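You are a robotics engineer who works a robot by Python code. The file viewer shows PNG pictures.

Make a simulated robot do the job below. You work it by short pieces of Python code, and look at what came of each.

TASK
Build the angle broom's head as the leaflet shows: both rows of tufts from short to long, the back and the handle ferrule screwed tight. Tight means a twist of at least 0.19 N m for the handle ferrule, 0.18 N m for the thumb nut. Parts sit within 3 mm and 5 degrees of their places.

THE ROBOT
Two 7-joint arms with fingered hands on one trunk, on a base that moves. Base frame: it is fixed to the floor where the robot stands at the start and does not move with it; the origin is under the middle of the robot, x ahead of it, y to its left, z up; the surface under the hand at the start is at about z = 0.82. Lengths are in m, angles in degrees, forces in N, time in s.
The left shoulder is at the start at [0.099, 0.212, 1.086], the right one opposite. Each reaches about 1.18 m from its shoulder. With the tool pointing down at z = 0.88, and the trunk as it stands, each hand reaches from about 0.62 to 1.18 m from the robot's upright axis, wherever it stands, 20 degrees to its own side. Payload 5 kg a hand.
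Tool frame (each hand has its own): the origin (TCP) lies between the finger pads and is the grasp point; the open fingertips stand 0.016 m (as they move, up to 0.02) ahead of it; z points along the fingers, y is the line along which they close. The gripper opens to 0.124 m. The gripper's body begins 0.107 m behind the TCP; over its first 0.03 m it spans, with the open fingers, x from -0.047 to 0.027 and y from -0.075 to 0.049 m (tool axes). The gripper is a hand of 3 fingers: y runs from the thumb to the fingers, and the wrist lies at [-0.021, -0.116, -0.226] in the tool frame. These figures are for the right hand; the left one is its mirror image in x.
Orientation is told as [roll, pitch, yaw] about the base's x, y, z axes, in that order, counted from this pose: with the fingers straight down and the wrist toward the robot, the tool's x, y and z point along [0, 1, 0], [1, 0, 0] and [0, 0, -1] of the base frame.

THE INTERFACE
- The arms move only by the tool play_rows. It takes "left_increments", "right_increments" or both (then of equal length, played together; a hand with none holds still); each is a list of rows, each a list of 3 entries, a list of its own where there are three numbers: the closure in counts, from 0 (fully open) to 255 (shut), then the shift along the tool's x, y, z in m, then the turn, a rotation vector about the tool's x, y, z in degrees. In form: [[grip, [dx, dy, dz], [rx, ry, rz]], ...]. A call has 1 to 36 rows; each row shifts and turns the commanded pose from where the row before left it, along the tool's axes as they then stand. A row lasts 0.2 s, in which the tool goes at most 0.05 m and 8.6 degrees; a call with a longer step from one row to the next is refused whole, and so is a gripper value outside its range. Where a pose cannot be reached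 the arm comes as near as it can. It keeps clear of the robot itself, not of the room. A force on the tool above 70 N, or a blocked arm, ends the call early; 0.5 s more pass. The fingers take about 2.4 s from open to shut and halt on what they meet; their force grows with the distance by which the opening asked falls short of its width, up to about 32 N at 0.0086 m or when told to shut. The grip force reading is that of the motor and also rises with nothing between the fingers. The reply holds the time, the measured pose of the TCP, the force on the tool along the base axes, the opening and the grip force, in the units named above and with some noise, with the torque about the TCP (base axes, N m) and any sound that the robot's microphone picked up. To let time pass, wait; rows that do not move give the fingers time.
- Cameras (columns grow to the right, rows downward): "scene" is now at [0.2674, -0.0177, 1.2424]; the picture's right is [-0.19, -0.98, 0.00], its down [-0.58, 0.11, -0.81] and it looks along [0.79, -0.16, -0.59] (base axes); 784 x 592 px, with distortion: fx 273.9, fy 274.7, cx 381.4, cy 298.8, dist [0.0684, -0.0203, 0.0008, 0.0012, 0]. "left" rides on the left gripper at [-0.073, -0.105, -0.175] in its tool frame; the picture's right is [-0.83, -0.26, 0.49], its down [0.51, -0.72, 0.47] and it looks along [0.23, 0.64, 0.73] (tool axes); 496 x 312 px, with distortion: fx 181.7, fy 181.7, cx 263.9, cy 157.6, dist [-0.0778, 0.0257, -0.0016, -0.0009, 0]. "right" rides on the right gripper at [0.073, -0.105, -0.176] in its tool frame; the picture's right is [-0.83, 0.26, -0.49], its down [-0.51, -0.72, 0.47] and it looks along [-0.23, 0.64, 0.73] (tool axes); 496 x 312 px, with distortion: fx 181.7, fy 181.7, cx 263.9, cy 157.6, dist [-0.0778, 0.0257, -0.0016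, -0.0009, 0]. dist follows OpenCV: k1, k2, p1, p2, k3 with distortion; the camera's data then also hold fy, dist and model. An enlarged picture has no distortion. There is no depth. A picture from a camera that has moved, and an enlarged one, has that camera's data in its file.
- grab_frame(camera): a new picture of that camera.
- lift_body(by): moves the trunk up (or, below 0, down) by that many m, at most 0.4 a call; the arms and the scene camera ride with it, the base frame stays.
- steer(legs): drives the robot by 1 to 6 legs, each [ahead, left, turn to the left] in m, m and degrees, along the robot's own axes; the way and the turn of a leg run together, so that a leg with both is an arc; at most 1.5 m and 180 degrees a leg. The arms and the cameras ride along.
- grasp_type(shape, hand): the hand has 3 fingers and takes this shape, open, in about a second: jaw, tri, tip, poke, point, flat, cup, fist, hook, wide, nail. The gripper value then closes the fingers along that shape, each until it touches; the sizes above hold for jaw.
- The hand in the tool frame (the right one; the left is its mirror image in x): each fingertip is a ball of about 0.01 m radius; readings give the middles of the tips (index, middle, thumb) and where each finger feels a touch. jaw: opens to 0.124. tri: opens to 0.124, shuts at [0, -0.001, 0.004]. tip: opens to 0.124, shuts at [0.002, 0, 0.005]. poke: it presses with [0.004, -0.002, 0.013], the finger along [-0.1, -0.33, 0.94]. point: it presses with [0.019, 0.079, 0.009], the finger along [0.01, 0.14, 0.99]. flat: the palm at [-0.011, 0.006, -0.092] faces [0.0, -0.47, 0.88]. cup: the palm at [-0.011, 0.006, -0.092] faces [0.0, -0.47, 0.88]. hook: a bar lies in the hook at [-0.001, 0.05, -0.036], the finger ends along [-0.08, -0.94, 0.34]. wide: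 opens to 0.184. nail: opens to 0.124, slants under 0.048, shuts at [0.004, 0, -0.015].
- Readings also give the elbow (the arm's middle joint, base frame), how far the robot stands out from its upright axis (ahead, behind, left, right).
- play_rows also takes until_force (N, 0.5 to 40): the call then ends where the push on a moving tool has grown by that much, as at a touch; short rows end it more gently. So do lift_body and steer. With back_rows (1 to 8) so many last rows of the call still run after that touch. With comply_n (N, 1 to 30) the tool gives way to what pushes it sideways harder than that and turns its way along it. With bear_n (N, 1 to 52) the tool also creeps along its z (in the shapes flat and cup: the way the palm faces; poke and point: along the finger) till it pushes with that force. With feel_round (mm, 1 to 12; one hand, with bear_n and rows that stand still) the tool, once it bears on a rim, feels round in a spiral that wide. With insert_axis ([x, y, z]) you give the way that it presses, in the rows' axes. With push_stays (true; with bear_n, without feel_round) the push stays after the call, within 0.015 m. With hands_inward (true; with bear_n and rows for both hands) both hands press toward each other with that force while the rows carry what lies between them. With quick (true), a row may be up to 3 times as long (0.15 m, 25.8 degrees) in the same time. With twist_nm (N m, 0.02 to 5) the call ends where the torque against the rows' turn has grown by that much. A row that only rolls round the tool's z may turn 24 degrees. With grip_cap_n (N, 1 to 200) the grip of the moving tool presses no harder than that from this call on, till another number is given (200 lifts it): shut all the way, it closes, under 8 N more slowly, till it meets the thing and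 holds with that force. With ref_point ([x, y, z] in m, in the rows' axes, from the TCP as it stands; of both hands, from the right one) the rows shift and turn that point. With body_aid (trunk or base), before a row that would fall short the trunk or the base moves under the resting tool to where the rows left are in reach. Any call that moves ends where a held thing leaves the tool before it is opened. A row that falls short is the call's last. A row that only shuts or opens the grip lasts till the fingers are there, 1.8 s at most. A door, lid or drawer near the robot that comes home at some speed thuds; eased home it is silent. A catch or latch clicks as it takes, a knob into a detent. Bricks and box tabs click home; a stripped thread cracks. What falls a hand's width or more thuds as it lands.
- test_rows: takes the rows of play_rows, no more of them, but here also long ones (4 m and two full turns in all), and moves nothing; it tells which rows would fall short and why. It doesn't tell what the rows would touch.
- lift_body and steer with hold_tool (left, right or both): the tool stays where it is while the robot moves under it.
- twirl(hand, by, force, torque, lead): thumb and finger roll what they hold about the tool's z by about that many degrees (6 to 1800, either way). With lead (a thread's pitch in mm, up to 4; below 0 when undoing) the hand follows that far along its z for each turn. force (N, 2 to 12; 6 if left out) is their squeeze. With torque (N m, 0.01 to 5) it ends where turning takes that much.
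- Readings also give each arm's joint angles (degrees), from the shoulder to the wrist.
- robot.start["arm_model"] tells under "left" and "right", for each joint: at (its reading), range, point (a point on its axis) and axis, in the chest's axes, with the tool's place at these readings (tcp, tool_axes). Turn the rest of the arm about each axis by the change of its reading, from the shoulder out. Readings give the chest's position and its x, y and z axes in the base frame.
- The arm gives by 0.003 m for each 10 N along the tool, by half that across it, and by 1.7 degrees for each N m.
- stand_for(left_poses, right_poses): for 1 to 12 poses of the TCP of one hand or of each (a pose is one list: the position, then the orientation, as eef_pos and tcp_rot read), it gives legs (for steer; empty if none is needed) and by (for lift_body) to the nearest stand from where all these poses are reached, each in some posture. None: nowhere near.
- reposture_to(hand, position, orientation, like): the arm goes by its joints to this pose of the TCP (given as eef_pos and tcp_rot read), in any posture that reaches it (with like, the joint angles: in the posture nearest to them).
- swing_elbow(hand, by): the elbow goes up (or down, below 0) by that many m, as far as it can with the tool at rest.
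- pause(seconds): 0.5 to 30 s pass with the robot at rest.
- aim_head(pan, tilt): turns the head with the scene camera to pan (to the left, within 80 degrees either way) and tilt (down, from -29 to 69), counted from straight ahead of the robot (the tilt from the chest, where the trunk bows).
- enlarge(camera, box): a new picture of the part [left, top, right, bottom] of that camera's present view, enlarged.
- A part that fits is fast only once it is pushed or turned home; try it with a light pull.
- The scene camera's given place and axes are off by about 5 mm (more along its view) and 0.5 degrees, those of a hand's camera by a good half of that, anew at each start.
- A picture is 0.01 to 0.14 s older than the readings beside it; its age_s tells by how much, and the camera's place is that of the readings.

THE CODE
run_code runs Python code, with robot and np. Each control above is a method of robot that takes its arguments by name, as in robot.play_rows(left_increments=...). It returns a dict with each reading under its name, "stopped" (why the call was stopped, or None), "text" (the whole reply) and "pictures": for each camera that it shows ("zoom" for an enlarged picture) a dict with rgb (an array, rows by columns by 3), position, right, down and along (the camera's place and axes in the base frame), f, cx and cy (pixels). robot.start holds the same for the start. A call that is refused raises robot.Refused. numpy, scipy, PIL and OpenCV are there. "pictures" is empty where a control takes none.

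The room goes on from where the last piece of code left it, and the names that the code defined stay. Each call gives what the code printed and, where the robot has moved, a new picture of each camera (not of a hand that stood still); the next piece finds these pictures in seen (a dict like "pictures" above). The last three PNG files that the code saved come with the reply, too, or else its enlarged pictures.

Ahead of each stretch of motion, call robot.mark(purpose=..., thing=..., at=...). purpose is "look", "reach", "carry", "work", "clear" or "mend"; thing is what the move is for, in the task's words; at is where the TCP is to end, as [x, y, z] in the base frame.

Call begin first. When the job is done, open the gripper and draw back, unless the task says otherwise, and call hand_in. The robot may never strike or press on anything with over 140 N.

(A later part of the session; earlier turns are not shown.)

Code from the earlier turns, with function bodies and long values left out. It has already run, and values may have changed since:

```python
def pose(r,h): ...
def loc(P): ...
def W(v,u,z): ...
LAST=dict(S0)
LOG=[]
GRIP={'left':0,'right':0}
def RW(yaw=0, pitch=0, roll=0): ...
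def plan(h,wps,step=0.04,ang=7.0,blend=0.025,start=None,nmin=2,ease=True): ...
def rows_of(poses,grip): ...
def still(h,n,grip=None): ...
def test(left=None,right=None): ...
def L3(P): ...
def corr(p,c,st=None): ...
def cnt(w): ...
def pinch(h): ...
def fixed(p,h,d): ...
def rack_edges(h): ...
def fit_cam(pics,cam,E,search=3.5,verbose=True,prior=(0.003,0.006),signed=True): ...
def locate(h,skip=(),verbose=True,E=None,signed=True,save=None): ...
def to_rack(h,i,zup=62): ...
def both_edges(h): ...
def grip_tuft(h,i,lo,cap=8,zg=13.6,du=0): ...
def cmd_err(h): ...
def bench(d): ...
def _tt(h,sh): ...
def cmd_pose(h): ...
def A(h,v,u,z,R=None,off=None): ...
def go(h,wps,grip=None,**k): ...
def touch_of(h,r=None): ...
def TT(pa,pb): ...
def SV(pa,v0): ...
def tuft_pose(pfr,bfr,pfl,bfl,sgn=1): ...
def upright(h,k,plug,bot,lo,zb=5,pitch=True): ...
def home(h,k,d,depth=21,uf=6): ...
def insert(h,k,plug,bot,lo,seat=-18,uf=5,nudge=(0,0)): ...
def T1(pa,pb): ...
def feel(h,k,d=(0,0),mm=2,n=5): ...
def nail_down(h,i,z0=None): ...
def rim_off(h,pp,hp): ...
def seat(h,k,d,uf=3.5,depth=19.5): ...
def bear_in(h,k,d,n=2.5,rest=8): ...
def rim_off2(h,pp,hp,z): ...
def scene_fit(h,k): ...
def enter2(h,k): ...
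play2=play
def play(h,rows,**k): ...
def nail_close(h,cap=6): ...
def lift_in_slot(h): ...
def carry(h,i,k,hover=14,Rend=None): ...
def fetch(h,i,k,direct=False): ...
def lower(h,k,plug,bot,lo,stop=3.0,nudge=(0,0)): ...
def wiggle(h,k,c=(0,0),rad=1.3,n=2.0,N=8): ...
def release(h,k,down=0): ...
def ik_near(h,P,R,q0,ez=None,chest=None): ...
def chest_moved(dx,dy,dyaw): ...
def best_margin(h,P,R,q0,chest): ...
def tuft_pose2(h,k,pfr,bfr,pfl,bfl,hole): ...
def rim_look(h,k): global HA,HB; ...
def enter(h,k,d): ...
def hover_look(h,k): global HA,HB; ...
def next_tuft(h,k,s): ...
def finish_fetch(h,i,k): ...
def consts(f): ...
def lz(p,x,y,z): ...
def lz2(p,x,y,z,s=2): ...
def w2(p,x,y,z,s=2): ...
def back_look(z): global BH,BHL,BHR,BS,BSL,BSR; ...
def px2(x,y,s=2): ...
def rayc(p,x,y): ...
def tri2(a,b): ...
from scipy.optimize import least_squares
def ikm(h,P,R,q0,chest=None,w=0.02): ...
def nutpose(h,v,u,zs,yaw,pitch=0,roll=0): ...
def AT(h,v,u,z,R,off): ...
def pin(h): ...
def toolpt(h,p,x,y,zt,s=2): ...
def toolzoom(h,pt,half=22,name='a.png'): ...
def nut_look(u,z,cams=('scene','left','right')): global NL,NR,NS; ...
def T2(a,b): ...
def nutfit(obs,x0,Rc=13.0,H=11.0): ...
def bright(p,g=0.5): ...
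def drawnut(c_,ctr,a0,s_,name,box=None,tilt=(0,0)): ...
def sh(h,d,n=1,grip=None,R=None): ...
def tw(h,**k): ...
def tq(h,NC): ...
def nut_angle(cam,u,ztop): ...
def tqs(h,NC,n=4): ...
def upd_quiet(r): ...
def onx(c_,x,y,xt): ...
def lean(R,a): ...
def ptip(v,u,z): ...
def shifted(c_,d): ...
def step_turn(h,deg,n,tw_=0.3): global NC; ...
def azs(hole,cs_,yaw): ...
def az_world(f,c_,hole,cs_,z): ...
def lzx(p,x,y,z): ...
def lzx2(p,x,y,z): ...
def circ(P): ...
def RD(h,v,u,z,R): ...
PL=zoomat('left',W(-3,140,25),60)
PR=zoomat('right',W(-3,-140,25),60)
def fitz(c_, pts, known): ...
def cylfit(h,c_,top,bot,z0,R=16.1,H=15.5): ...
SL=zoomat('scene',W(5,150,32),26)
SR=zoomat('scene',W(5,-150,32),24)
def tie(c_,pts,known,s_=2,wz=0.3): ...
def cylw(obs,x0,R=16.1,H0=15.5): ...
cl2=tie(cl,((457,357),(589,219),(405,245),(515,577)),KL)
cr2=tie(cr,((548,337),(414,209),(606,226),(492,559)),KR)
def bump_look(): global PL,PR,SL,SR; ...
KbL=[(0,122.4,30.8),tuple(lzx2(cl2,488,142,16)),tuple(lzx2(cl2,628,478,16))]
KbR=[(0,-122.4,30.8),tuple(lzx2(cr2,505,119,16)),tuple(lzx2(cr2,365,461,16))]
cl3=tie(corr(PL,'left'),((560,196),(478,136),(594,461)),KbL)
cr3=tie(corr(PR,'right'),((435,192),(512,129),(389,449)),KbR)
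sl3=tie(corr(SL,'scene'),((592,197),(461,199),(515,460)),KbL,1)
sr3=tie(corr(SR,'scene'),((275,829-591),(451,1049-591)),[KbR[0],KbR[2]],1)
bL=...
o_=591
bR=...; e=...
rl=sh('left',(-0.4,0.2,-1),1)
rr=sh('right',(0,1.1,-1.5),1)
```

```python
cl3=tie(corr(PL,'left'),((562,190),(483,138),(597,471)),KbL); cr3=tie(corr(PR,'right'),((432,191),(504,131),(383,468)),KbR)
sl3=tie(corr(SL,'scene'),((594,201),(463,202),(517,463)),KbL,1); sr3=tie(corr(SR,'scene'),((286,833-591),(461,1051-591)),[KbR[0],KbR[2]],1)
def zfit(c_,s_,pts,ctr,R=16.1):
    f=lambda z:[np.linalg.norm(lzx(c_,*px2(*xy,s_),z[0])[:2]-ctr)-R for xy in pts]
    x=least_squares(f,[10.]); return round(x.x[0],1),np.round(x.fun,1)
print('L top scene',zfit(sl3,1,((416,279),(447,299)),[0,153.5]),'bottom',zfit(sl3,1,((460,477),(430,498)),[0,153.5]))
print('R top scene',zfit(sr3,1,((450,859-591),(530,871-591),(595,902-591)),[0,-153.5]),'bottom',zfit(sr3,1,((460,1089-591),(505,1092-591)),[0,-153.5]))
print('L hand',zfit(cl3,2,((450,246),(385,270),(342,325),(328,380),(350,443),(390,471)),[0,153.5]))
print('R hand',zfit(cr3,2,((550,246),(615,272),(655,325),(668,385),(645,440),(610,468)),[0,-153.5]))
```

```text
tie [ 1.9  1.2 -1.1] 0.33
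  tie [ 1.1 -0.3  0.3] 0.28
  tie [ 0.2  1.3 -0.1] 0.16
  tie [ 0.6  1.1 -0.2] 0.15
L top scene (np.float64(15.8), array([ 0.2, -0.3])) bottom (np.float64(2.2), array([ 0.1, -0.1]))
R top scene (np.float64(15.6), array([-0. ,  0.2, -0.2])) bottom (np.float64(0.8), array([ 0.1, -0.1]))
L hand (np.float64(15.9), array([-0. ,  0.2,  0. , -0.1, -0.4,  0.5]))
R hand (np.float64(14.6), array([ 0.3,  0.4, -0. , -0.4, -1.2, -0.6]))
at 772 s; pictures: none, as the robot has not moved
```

```python
play2(left=sh('left',(0,0,2.4),2)+still('left',3),right=sh('right',(0,0,2.4),2)+still('right',3))
play2(left=sh('left',(0,0,1.0),1)+still('left',3),right=sh('right',(0,0,1.0),1)+still('right',3))
bump_look()
```

```text
left loc [ -0.7 156.1  -3.1] rpy [-0.1 -0.1  0.2] F [1.4, 1.0, 5.9] M [-0.09, -0.07, 0.0] w 0.0247 gf 20.6 t 772.8
right loc [  -1.7 -159.9   -2.6] rpy [ 0.  -0.1  0.1] F [1.6, -1.4, 5.2] M [0.09, -0.1, -0.01] w 0.0243 gf 20.9 t 772.8
  > left_mean force: [1.28, 1.99, 6.48]
  > left_touch: [[-0.0041, 0.0148, -0.0116], -, [-0.0024, -0.0155, -0.0179]]
  > right_mean force: [1.75, -2.16, 5.63]
  > right_touch: [[0.0049, 0.0146, -0.0109], -, [0.0036, -0.0157, -0.0169]]
left loc [ -0.8 156.3  -3.1] rpy [-0.1 -0.1  0.2] F [2.8, -1.5, 5.2] M [-0.06, -0.06, 0.01] w 0.0247 gf 20.2 t 773.7
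right loc [  -1.7 -160.    -2.4] rpy [ 0.  -0.1  0.2] F [2.7, 0.8, 2.7] M [0.08, -0.05, 0.02] w 0.0239 gf 19.7 t 773.7
  > left_mean force: [2.64, -1.21, 5.49]
  > left_touch: [[-0.004, 0.0143, -0.0106], -, [-0.0024, -0.0161, -0.0181]]
  > right_mean force: [2.51, 1.67, 3.54]
  > right_touch: [[0.0056, 0.0151, -0.012], -, [0.0038, -0.016, -0.0165]]
at 774 s; pictures: scene, a.png, b.png, c.png
```

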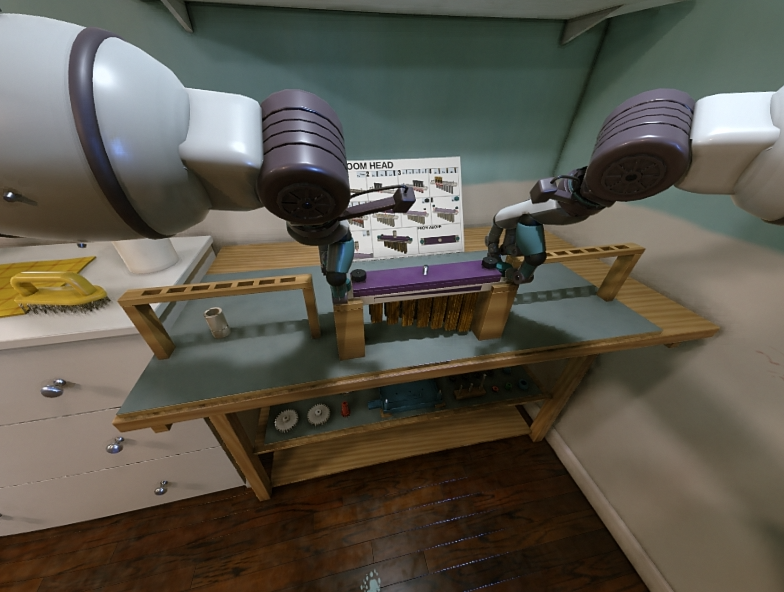

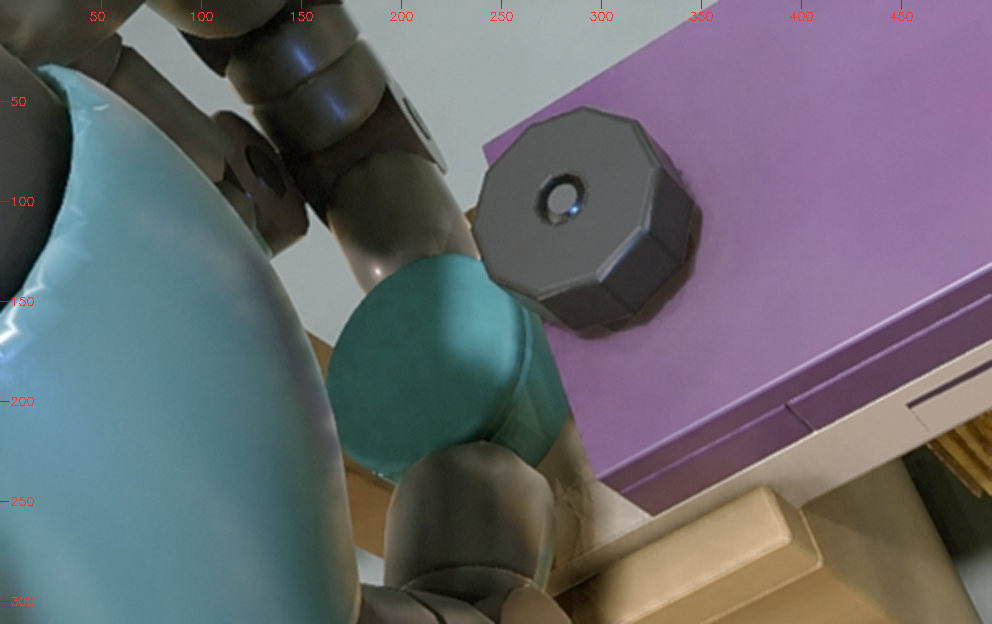

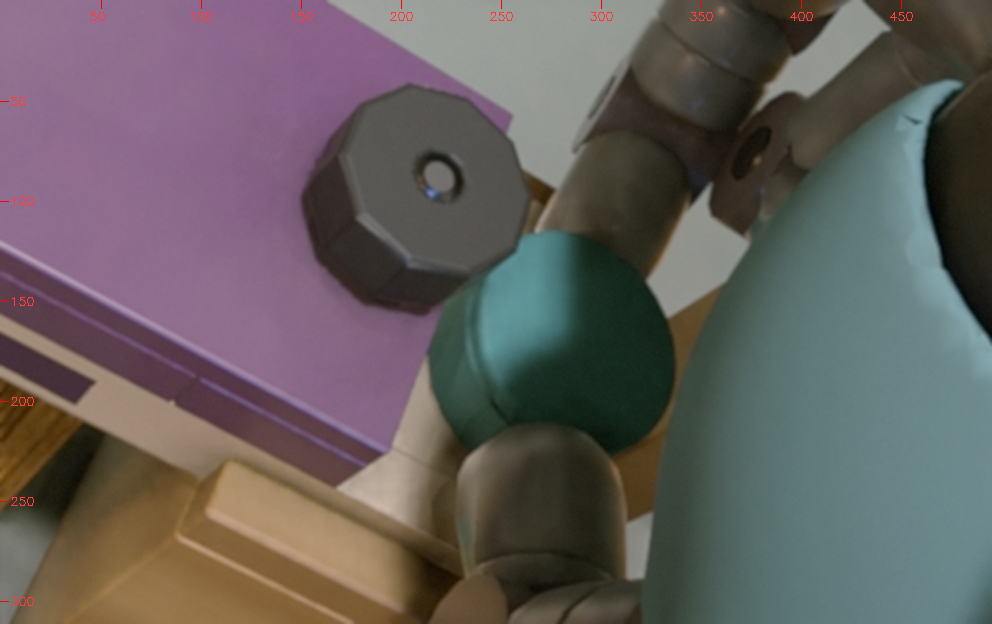

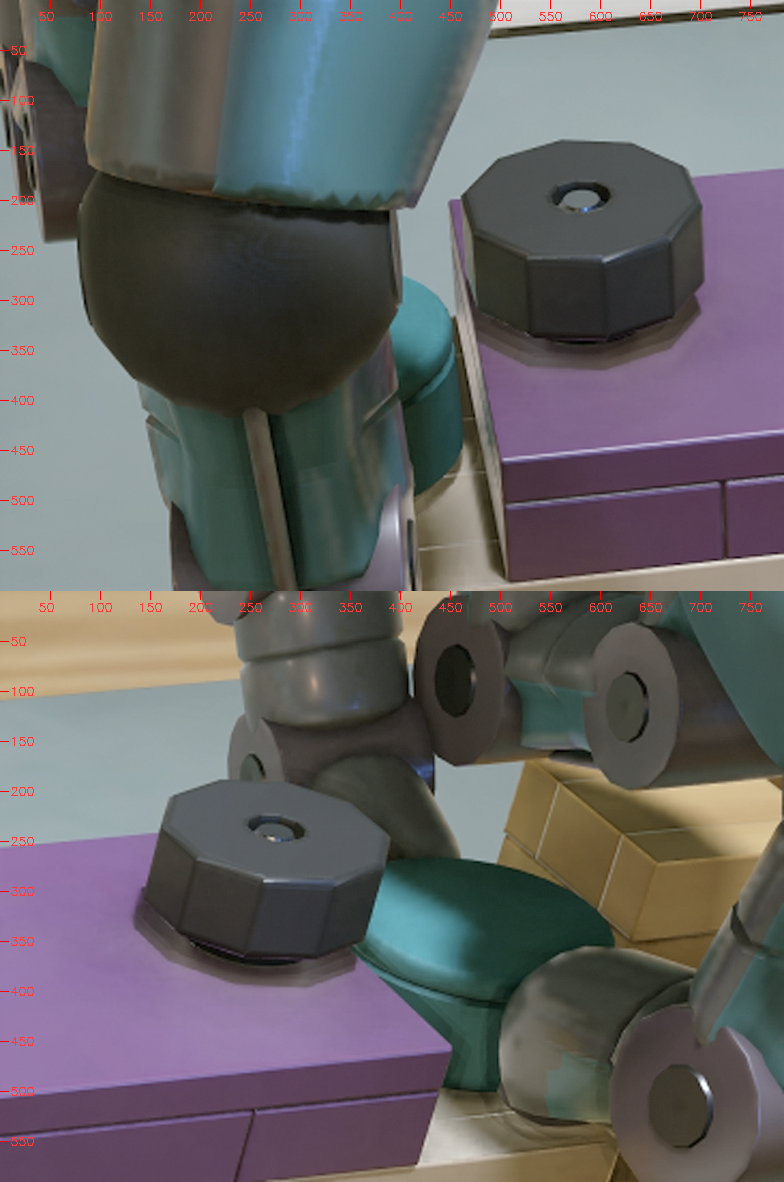

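```python
z0={hh:loc(pose(LAST,hh)[0])[2] for hh in ('left','right')}
done={'left':False,'right':False}
for i in range(5):
    rows={}
    for hh in done:
        fz=LAST[hh+'_mean force'][2]; dz=loc(pose(LAST,hh)[0])[2]-z0[hh]
        if fz<-1.5 or dz>3: done[hh]=True
        stp=0 if done[hh] else float(np.clip((fz+2)*0.55,1.2,3.5))
        rows[hh]=sh(hh,(0,0,stp),2)+still(hh,2)
    if all(done.values()): break
    play2(left=rows['left'],right=rows['right'],show=False)
    print([(hh,LAST[hh+'_mean force'][2],round(loc(pose(LAST,hh)[0])[2]-z0[hh],1)) for hh in done])
bump_look()
```

```text
> left_mean force: [0.37, 2.81, -0.34]
  > left_touch: [[-0.0035, 0.0153, -0.0145], -, [-0.0027, -0.0159, -0.0185]]
  > right_mean force: [3.01, -1.54, 0.66]
  > right_touch: [[0.0048, 0.0157, -0.0142], -, [0.0039, -0.0161, -0.0166]]
[('left', -0.34, np.float64(-0.4)), ('right', 0.66, np.float64(0.1))]
  > left_mean force: [-1.23, 1.37, -1.5]
  > left_touch: [[-0.0035, 0.0143, -0.0152], -, [-0.0027, -0.0168, -0.0182]]
  > right_mean force: [3.43, -0.11, -3.44]
  > right_touch: [[0.0044, 0.0146, -0.0133], -, [0.0042, -0.0158, -0.016]]
[('left', -1.5, np.float64(1.5)), ('right', -3.44, np.float64(0.3))]
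  > left_mean force: [0.25, 0.21, 0.18]
  > left_touch: [[-0.0044, 0.0144, -0.0149], -, [-0.0031, -0.0157, -0.0175]]
  > right_mean force: [3.31, 0.34, -2.72]
  > right_touch: [[0.0051, 0.0148, -0.0137], -, [0.0047, -0.0158, -0.0173]]
[('left', 0.18, np.float64(2.6)), ('right', -2.72, np.float64(0.2))]
  > left_mean force: [-0.27, 0.4, -0.36]
  > left_touch: [[-0.0039, 0.0148, -0.0157], -, [-0.0029, -0.0154, -0.018]]
  > right_mean force: [3.33, 0.2, -3.25]
  > right_touch: [[0.0052, 0.0156, -0.0137], -, [0.004, -0.0165, -0.017]]
[('left', -0.36, np.float64(3.0)), ('right', -3.25, np.float64(0.3))]
at 778 s; pictures: scene, left, a.png, b.png, c.png
```

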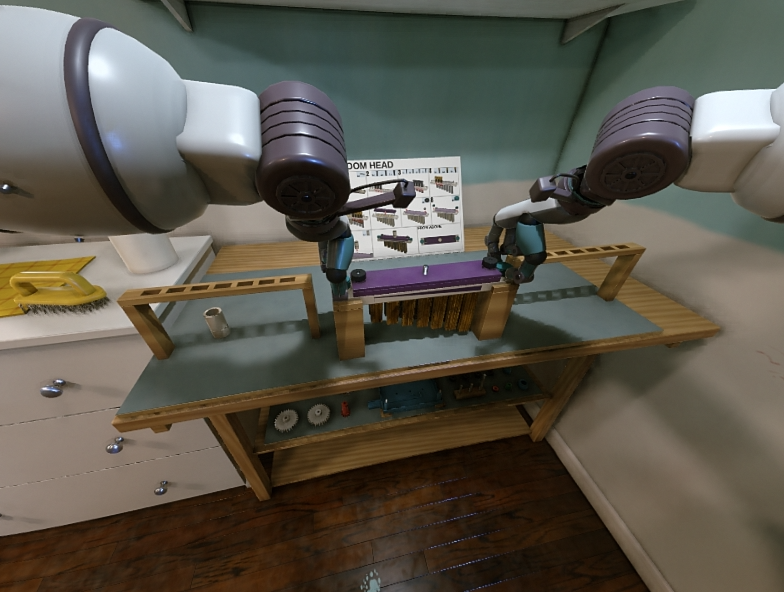

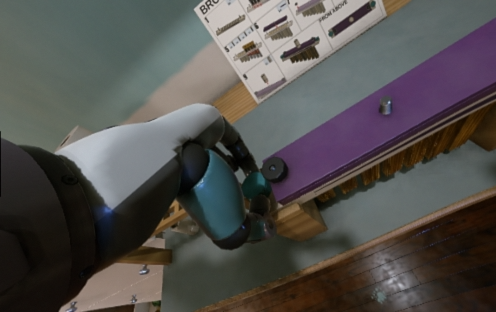

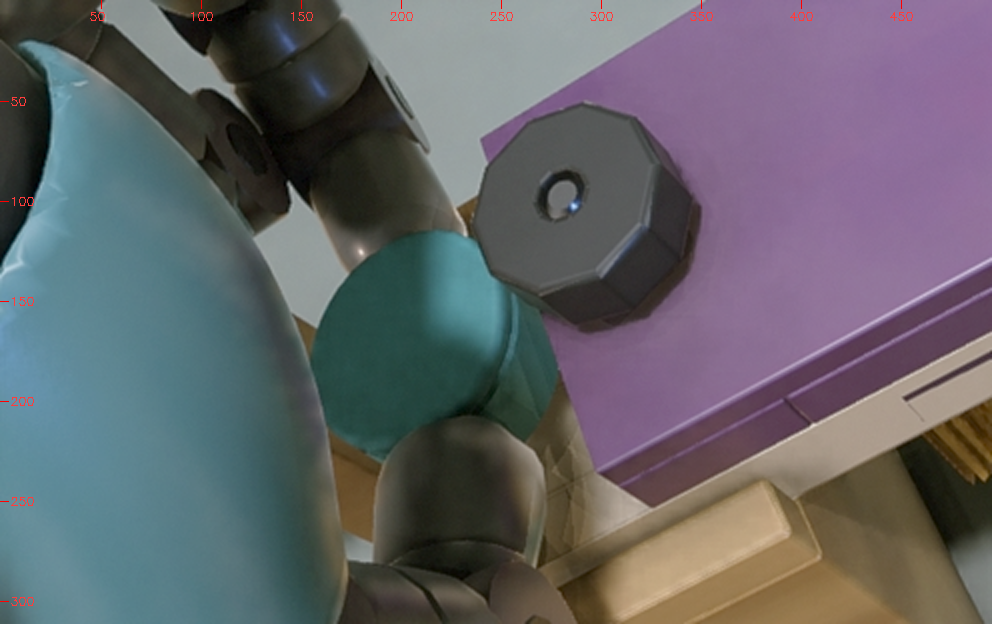

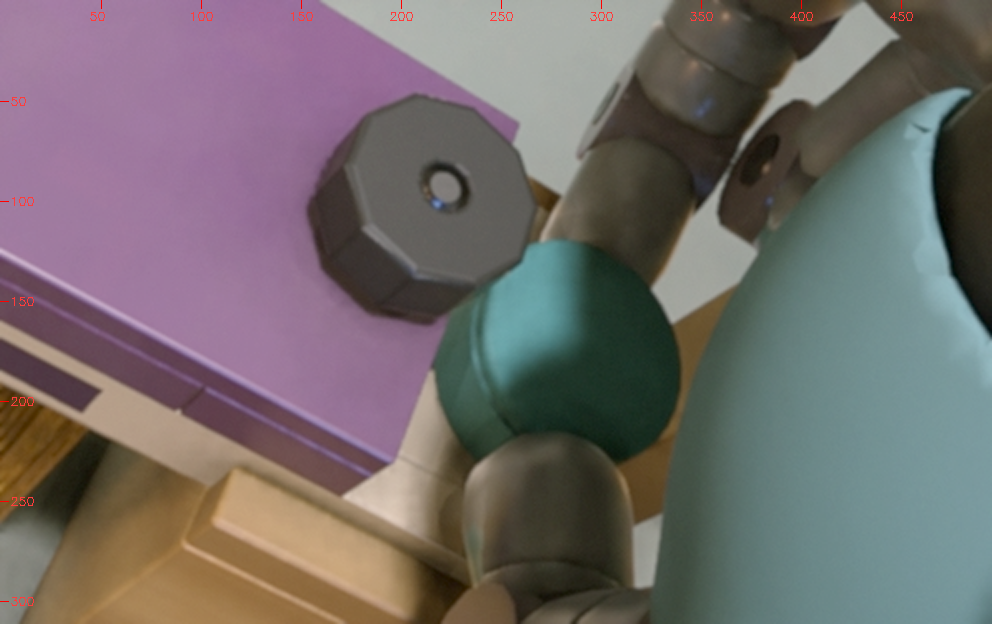

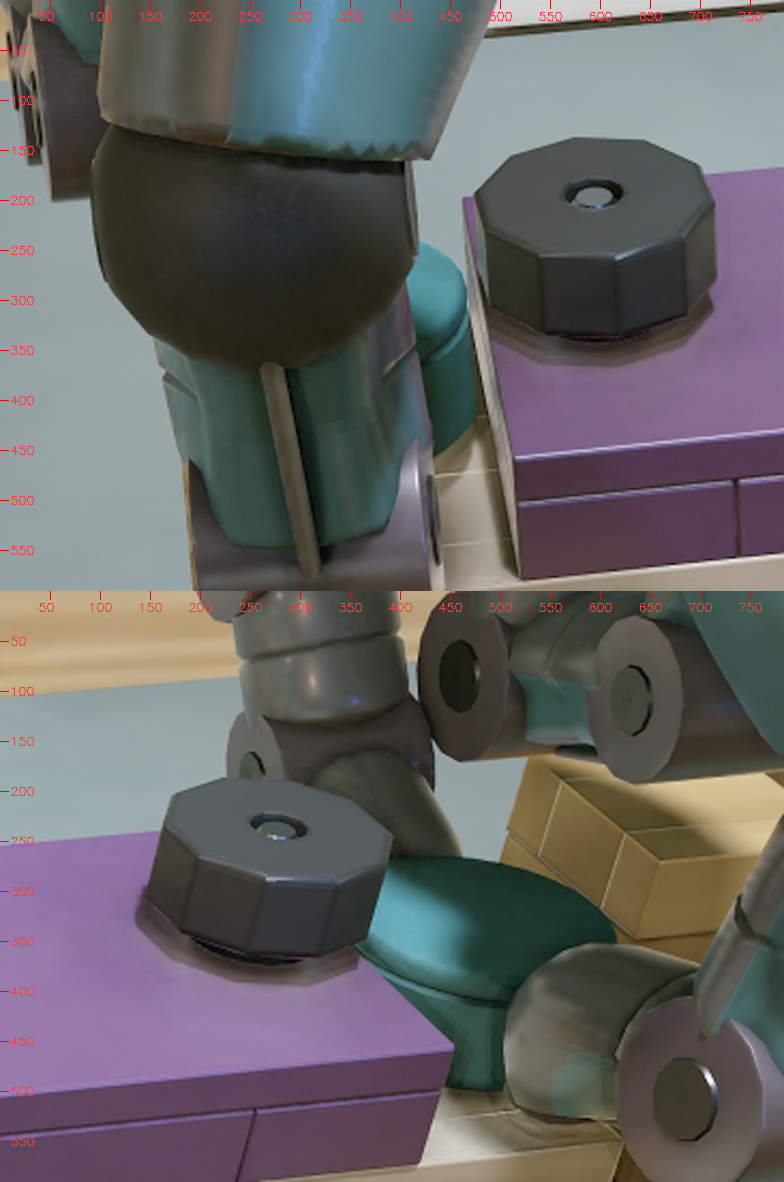

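```python
import inspect
print(LAST['text'])
print(GRIP)
bump_look()
```

```text
t: 777.5
left_eef_pos: [0.5575, 0.0405, 0.9702]
left_tcp_rot: [0.0, 0.1, -7.3]
left_wrist_force: [-0.5, 0.0, -0.2]
left_mean force: [-0.27, 0.4, -0.36]
left_moment: [0.0, -0.04, 0.0]
left_grip_width: 0.0239
left_finger_force: 19.9
left_shape: nail
left_fingertips: [[-0.0059, 0.0211, -0.015], [0.0129, -0.0027, -0.0709], [-0.0031, -0.0233, -0.0176]]
left_touch: [[-0.0039, 0.0148, -0.0157], -, [-0.0029, -0.0154, -0.018]]
left_joint angles: [147.1, 31.6, -98.0, 120.3, 70.0, -83.1, 90.9]
left_elbow: [0.442, 0.5194, 1.232]
right_eef_pos: [0.5144, -0.2748, 0.9682]
right_tcp_rot: [-0.1, 0.3, -7.5]
right_wrist_force: [3.8, -1.3, -3.3]
right_mean force: [3.33, 0.2, -3.25]
right_moment: [-0.03, 0.06, -0.04]
right_grip_width: 0.0234
right_finger_force: 19.9
right_shape: nail
right_fingertips: [[0.0055, 0.0214, -0.0138], [-0.0123, -0.0036, -0.0708], [0.0031, -0.0245, -0.017]]
right_touch: [[0.0052, 0.0156, -0.0137], -, [0.004, -0.0165, -0.017]]
right_joint angles: [4.8, 110.8, 37.4, 124.2, 77.3, -59.6, 54.9]
right_elbow: [0.0258, -0.5202, 1.2328]
left joints allow a turn about the tool's z of: [240.0, -110.0]
right joints allow a turn about the tool's z of: [130.0, -210.0]
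trunk travel left (down, up): [-0.275, 0.289]
robot x, y, heading: [-0.1078, 0.1566, -7.5]
stands out: [0.75, 0.297, 0.51, 0.744]
chest position: [-0.0255, 0.142, 1.0974]
chest axes: [[0.8, -0.1039, -0.5909], [0.1288, 0.9917, 0.0], [0.586, -0.0761, 0.8067]]
head pan, tilt: [-11.2, 35.9]
{'left': 255.0, 'right': 255.0}
at 778 s; pictures: a.png, b.png, c.png
```

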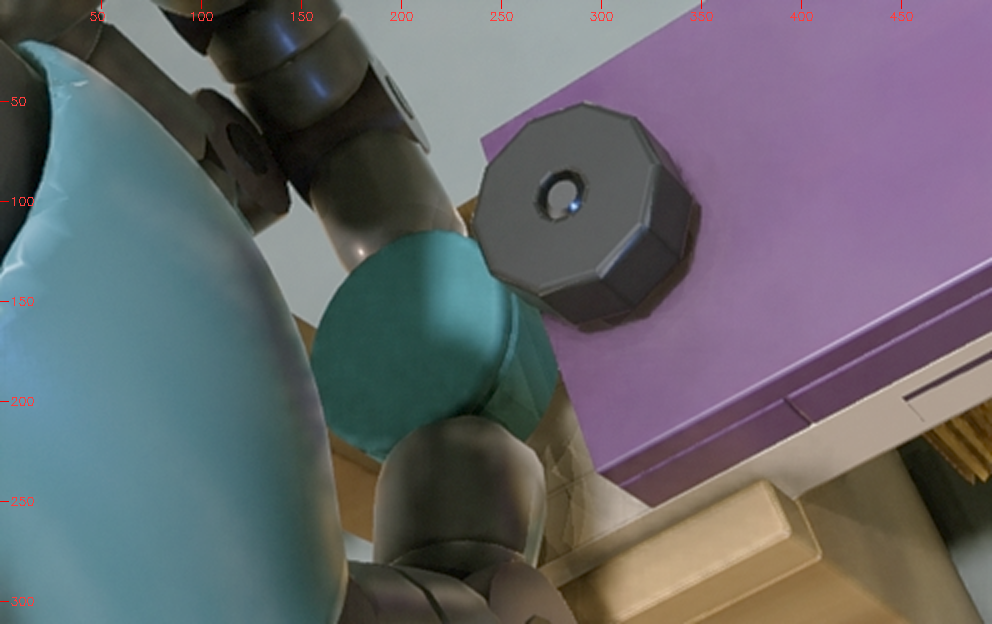

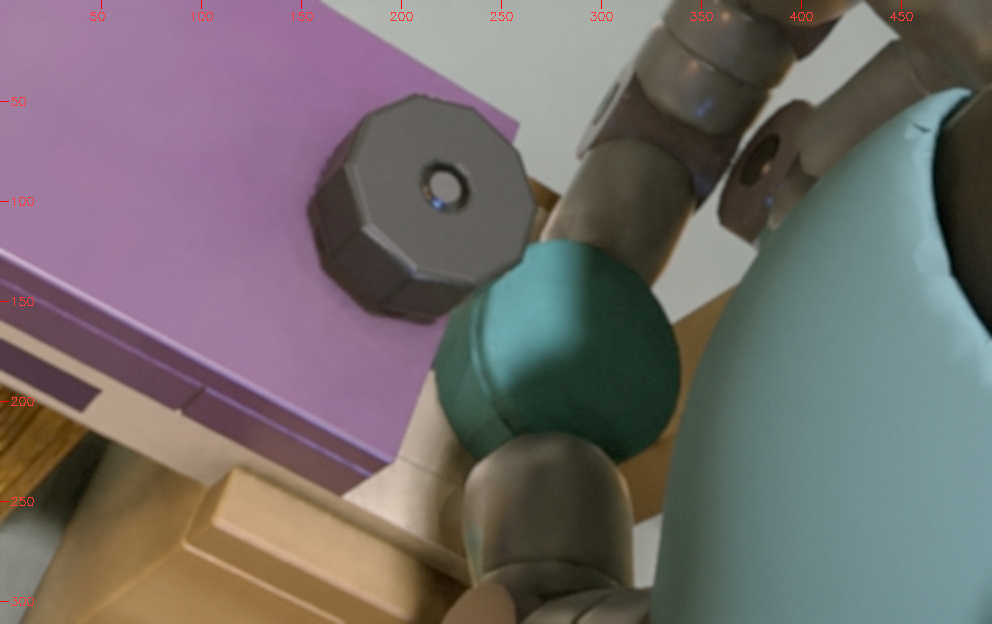

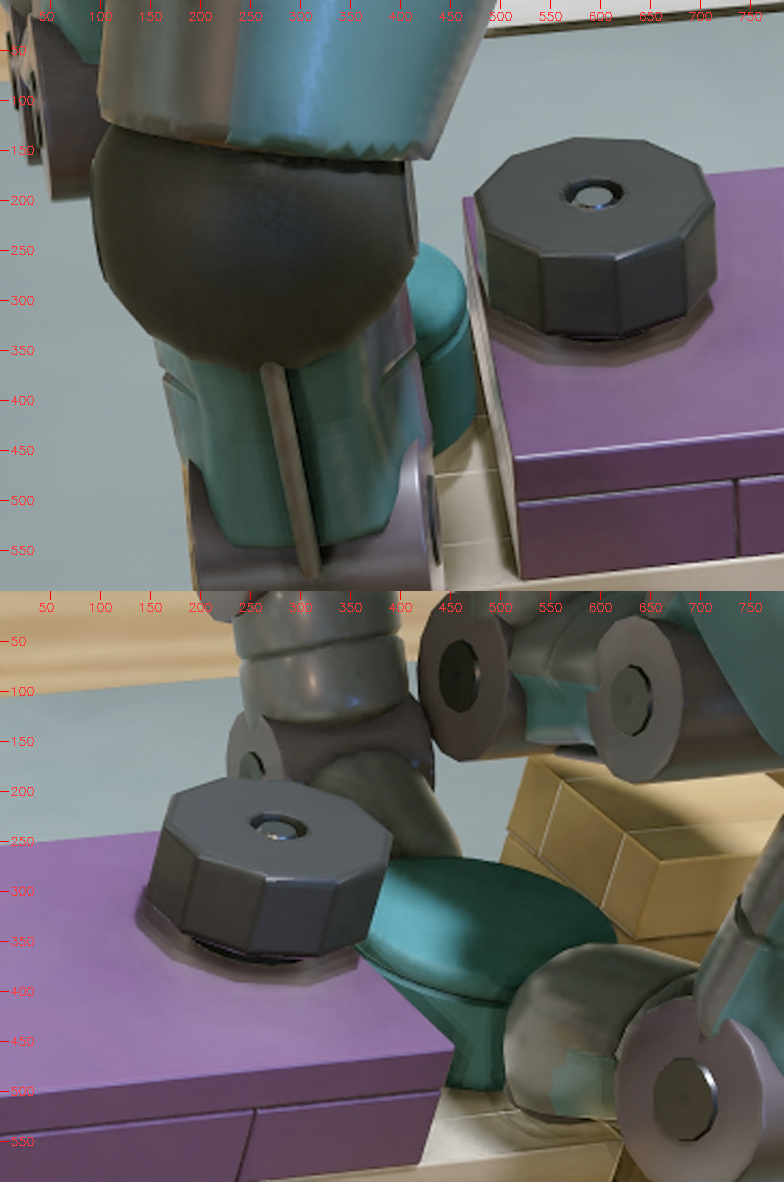

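```python
Pr,Rr_=pose(LAST,'right')
Rt=RW(15)
ps=plan('right',[(Pr+np.array([0,0,0.045]),None),(W(-30,-240,75),Rt)],step=0.03,blend=0.02)
rr=rows_of(ps,cnt(43))
print(len(rr)); print(test(right=rr))
robot.mark(purpose='clear',thing='right bumper',at=[float(x) for x in W(-30,-240,75)])
r=play2(left=still('left',2,cnt(36)),right=still('right',2,cnt(43)))
print(LAST['left_touch'],LAST['right_touch'],LAST['left_fingertips'],LAST['right_fingertips'])
bump_look()
```

```text
7
every row is in reach
right fingertips at the last pose, as now bent (base frame): [[0.495, -0.34, 1.06], [0.473, -0.361, 1.117], [0.451, -0.348, 1.063]]
left loc [ -0.5 155.9   1.3] rpy [0.  0.1 0.2] F [-0.7, -0.6, 0.5] M [-0.03, -0.03, 0.02] w 0.0367 gf 0.1 t 779.7
right loc [  -1.9 -160.4   -2.8] rpy [-0.1  0.1  0.1] F [0.4, 0.7, 0.4] M [-0.03, 0.0, 0.0] w 0.0437 gf 0.2 t 779.7
  > left_mean force: [0.01, 0.03, 0.06]
  > right_mean force: [1.06, 0.0, 0.37]
[[-0.0039, 0.0148, -0.0157], None, [-0.0029, -0.0154, -0.018]] [[0.0052, 0.0156, -0.0137], None, [0.004, -0.0165, -0.017]] [[-0.0046, 0.0287, -0.0145], [0.0134, -0.0046, -0.0571], [-0.0029, -0.0287, -0.0156]] [[0.0037, 0.0327, -0.0152], [-0.013, -0.0035, -0.0569], [0.0027, -0.0334, -0.0173]]
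at 780 s; pictures: scene, right, left, a.png, b.png, c.png
```

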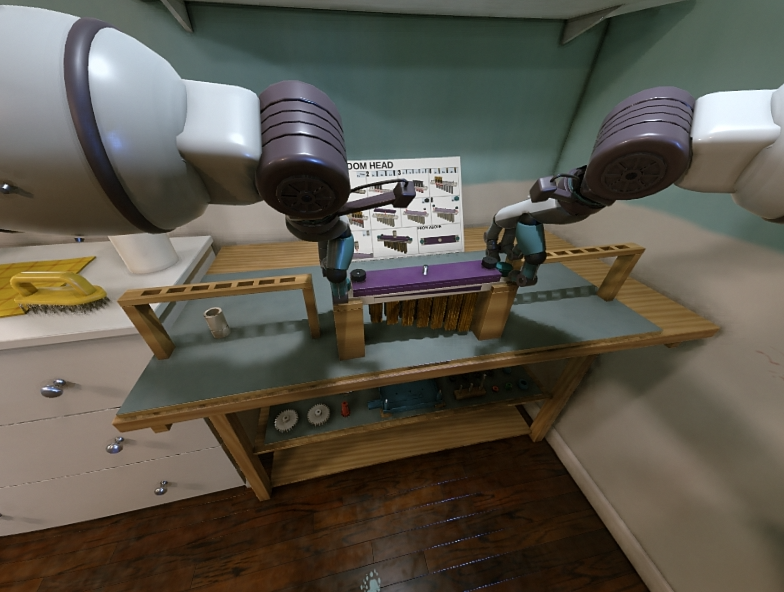

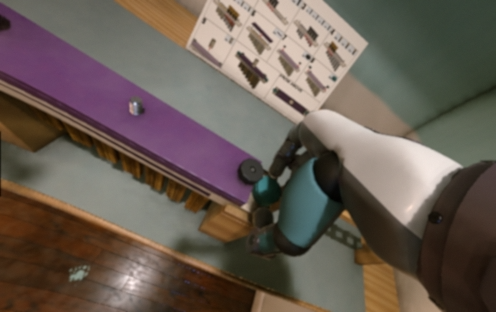

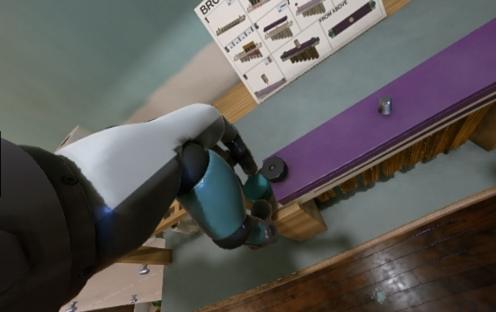

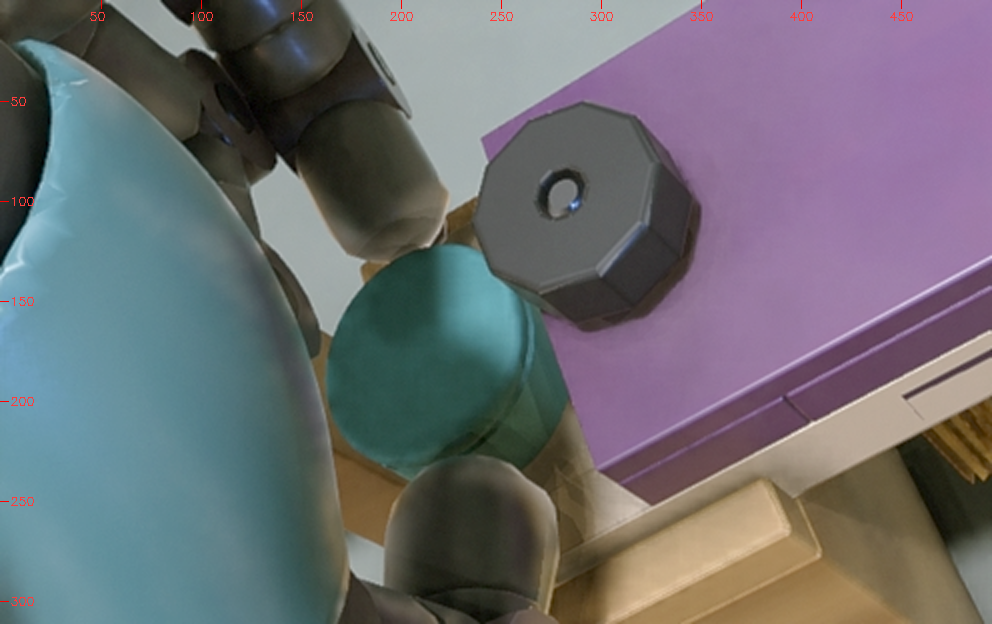

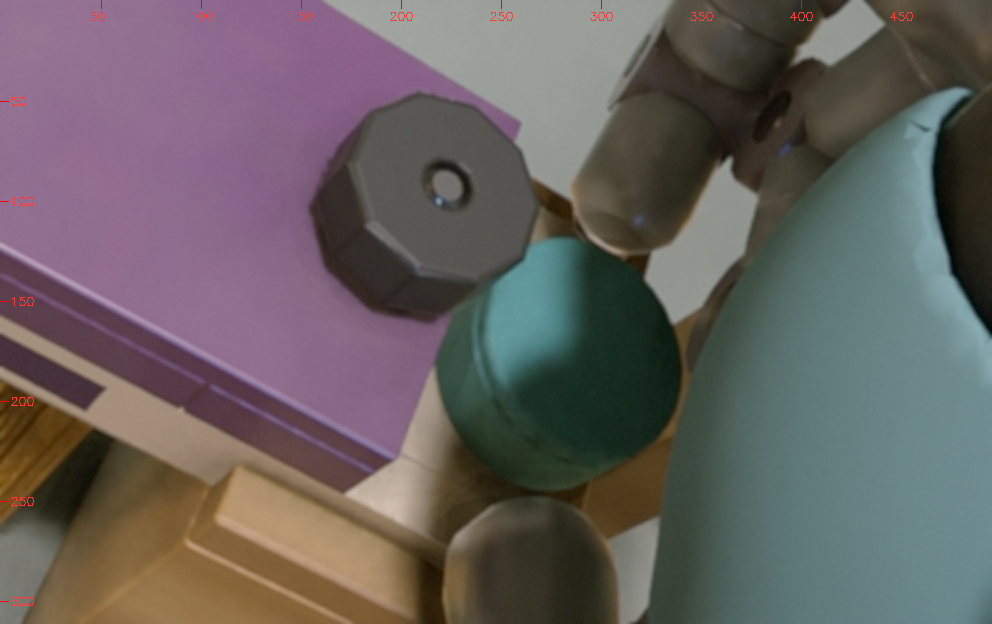

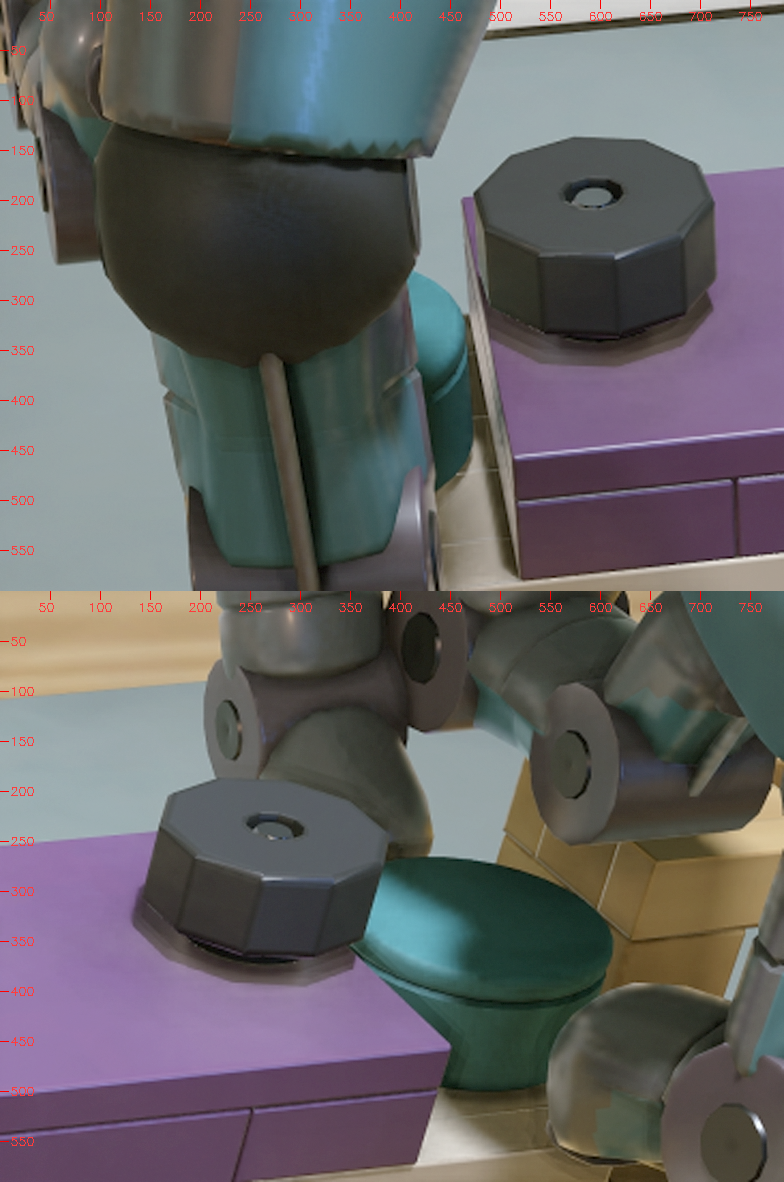

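```python
Pr,Rr_=pose(LAST,'right')
ps=plan('right',[(Pr+np.array([0,0,0.045]),None),(W(-30,-240,75),RW(15))],step=0.03,blend=0.02)
rr=rows_of(ps,cnt(43))
lr=sh('left',(0,-0.5,-1.5),2,cnt(36))+still('left',5,255)
r=play2(left=lr,right=rr,grip_cap_n=20)
print(LAST['left_touch'],LAST['left_fingertips'])
robot.mark(purpose='work',thing='left bumper',at=[float(x) for x in W(-0.8,155.5,-2.5)])
if LAST['left_grip_width']>0.019:
    r=play('left',still('left',8,255),bear_n=12)
    print(LAST['left_touch'],LAST['left_fingertips'])
bump_look()
```

```text
left loc [ -0.7 156.6   0.6] rpy [-0.1  0.1  0.2] F [-0.9, 0.1, -0.6] M [-0.02, -0.01, 0.04] w 0.0247 gf 19.9 t 781.6
right loc [ -31.8 -238.8   76.9] rpy [ 0.  -0.2 15.2] F [-0.6, -0.3, -0.6] M [-0.02, -0.03, -0.05] w 0.0436 gf 0.1 t 781.6
  > left_touch: [[-0.0028, 0.0152, -0.0133], -, [-0.003, -0.0155, -0.017]]
[[-0.0028, 0.0152, -0.0133], None, [-0.003, -0.0155, -0.017]] [[-0.0046, 0.0229, -0.0138], [0.0127, -0.0046, -0.066], [-0.0034, -0.0239, -0.0174]]
left loc [ -0.1 156.6  -3.4] rpy [-0.2 -0.6 -0. ] F [0.4, 1.6, 11.2] M [-0.12, -0.28, -0.03] w 0.0255 gf 19.4 t 783.5
  > left_mean force: [-0.28, 1.29, 9.14]
  > left_touch: [[-0.0026, 0.0152, -0.0094], -, [-0.0027, -0.0174, -0.0172]]
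  > heard: snap
[[-0.0026, 0.0152, -0.0094], None, [-0.0027, -0.0174, -0.0172]] [[-0.0051, 0.0222, -0.0152], [0.0132, -0.0035, -0.0714], [-0.0034, -0.0239, -0.0174]]
at 784 s; pictures: scene, right, left, a.png, b.png, c.png
```

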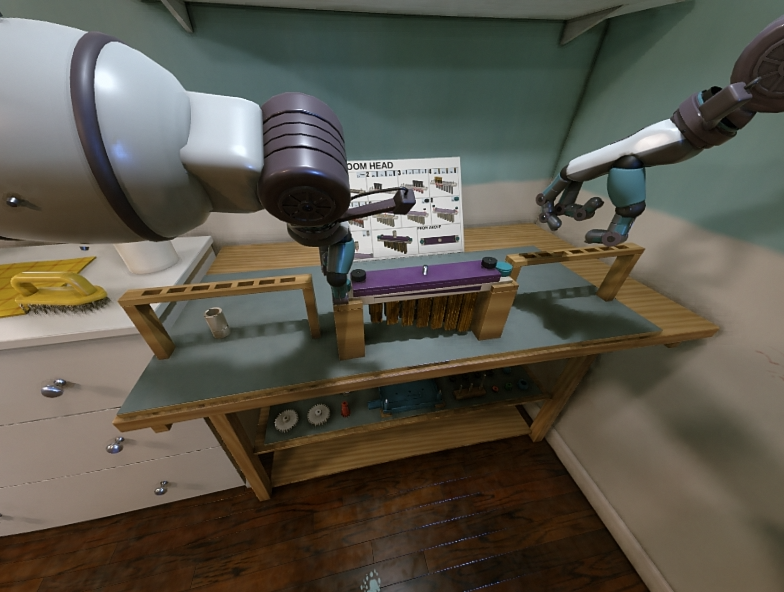

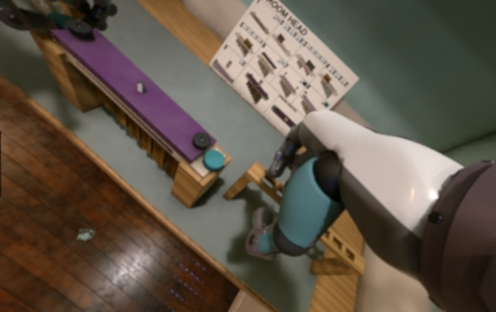

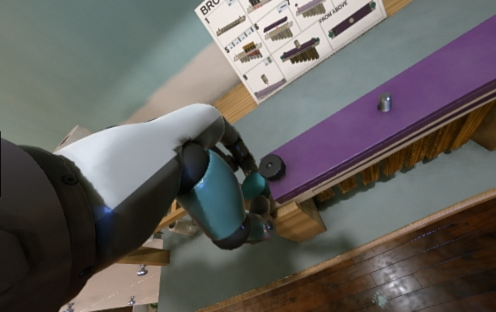

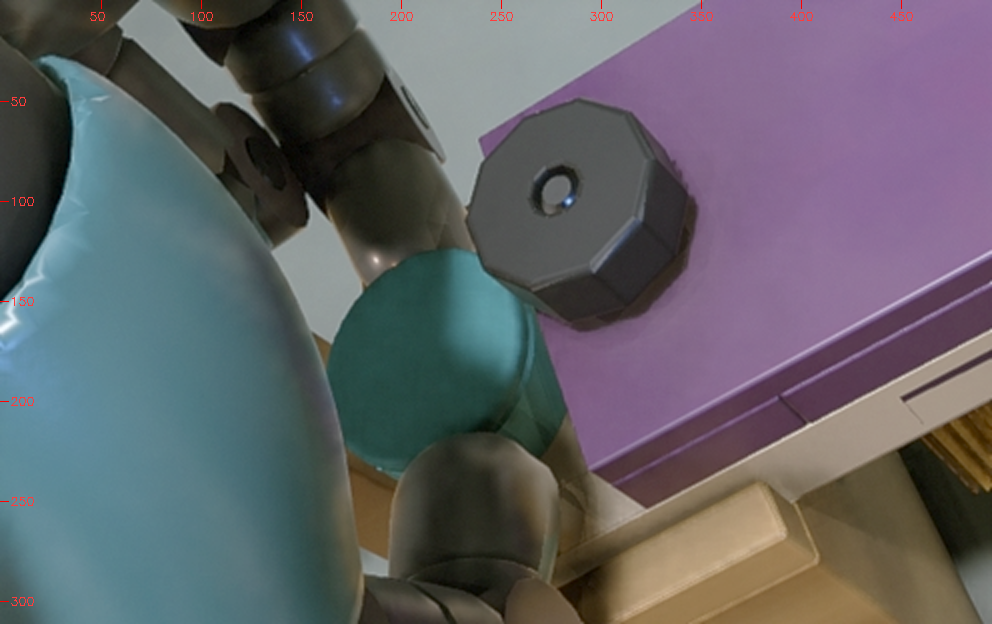

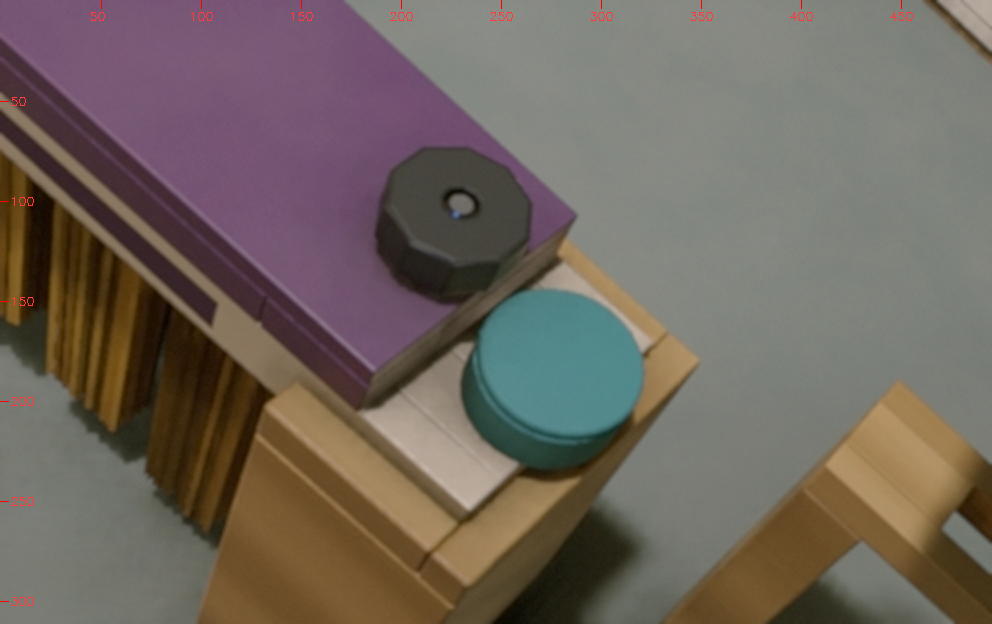

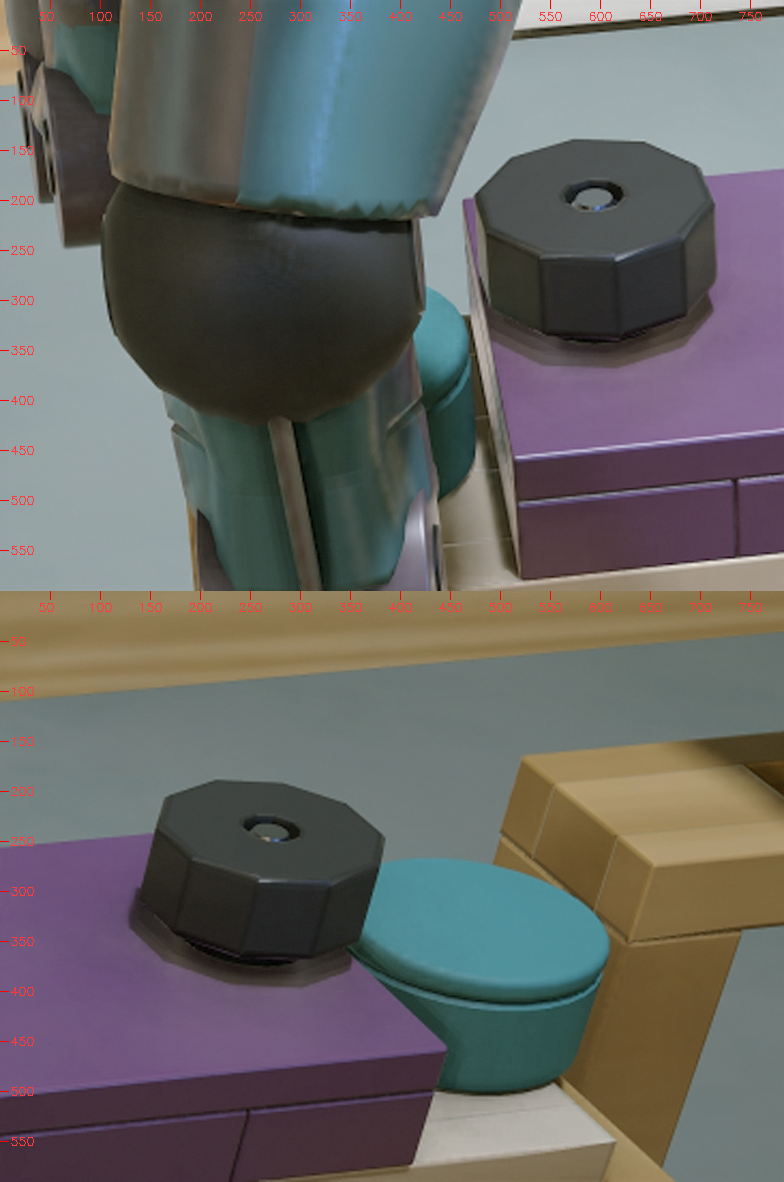

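```python
print(loc(cmd_pose('left')[0]))
r=play('left',sh('left',(0,0,7.5),3)+still('left',2))
print(LAST['left_touch'],LAST['left_fingertips'])
bump_look()
```

```text
[  0.0298 156.5302 -10.644 ]
left loc [ -0.9 156.6  -3.6] rpy [-0.2 -0.3 -0. ] F [0.4, -1.1, 1.1] M [-0.03, -0.09, 0.01] w 0.0249 gf 20.1 t 784.6
  > left_mean force: [0.26, -1.47, 0.14]
  > left_touch: [[-0.0024, 0.0148, -0.0119], -, [-0.0025, -0.0164, -0.0179]]
[[-0.0024, 0.0148, -0.0119], None, [-0.0025, -0.0164, -0.0179]] [[-0.0051, 0.0222, -0.0152], [0.0132, -0.0035, -0.0714], [-0.0034, -0.0239, -0.0174]]
at 785 s; pictures: scene, a.png, b.png, c.png
```

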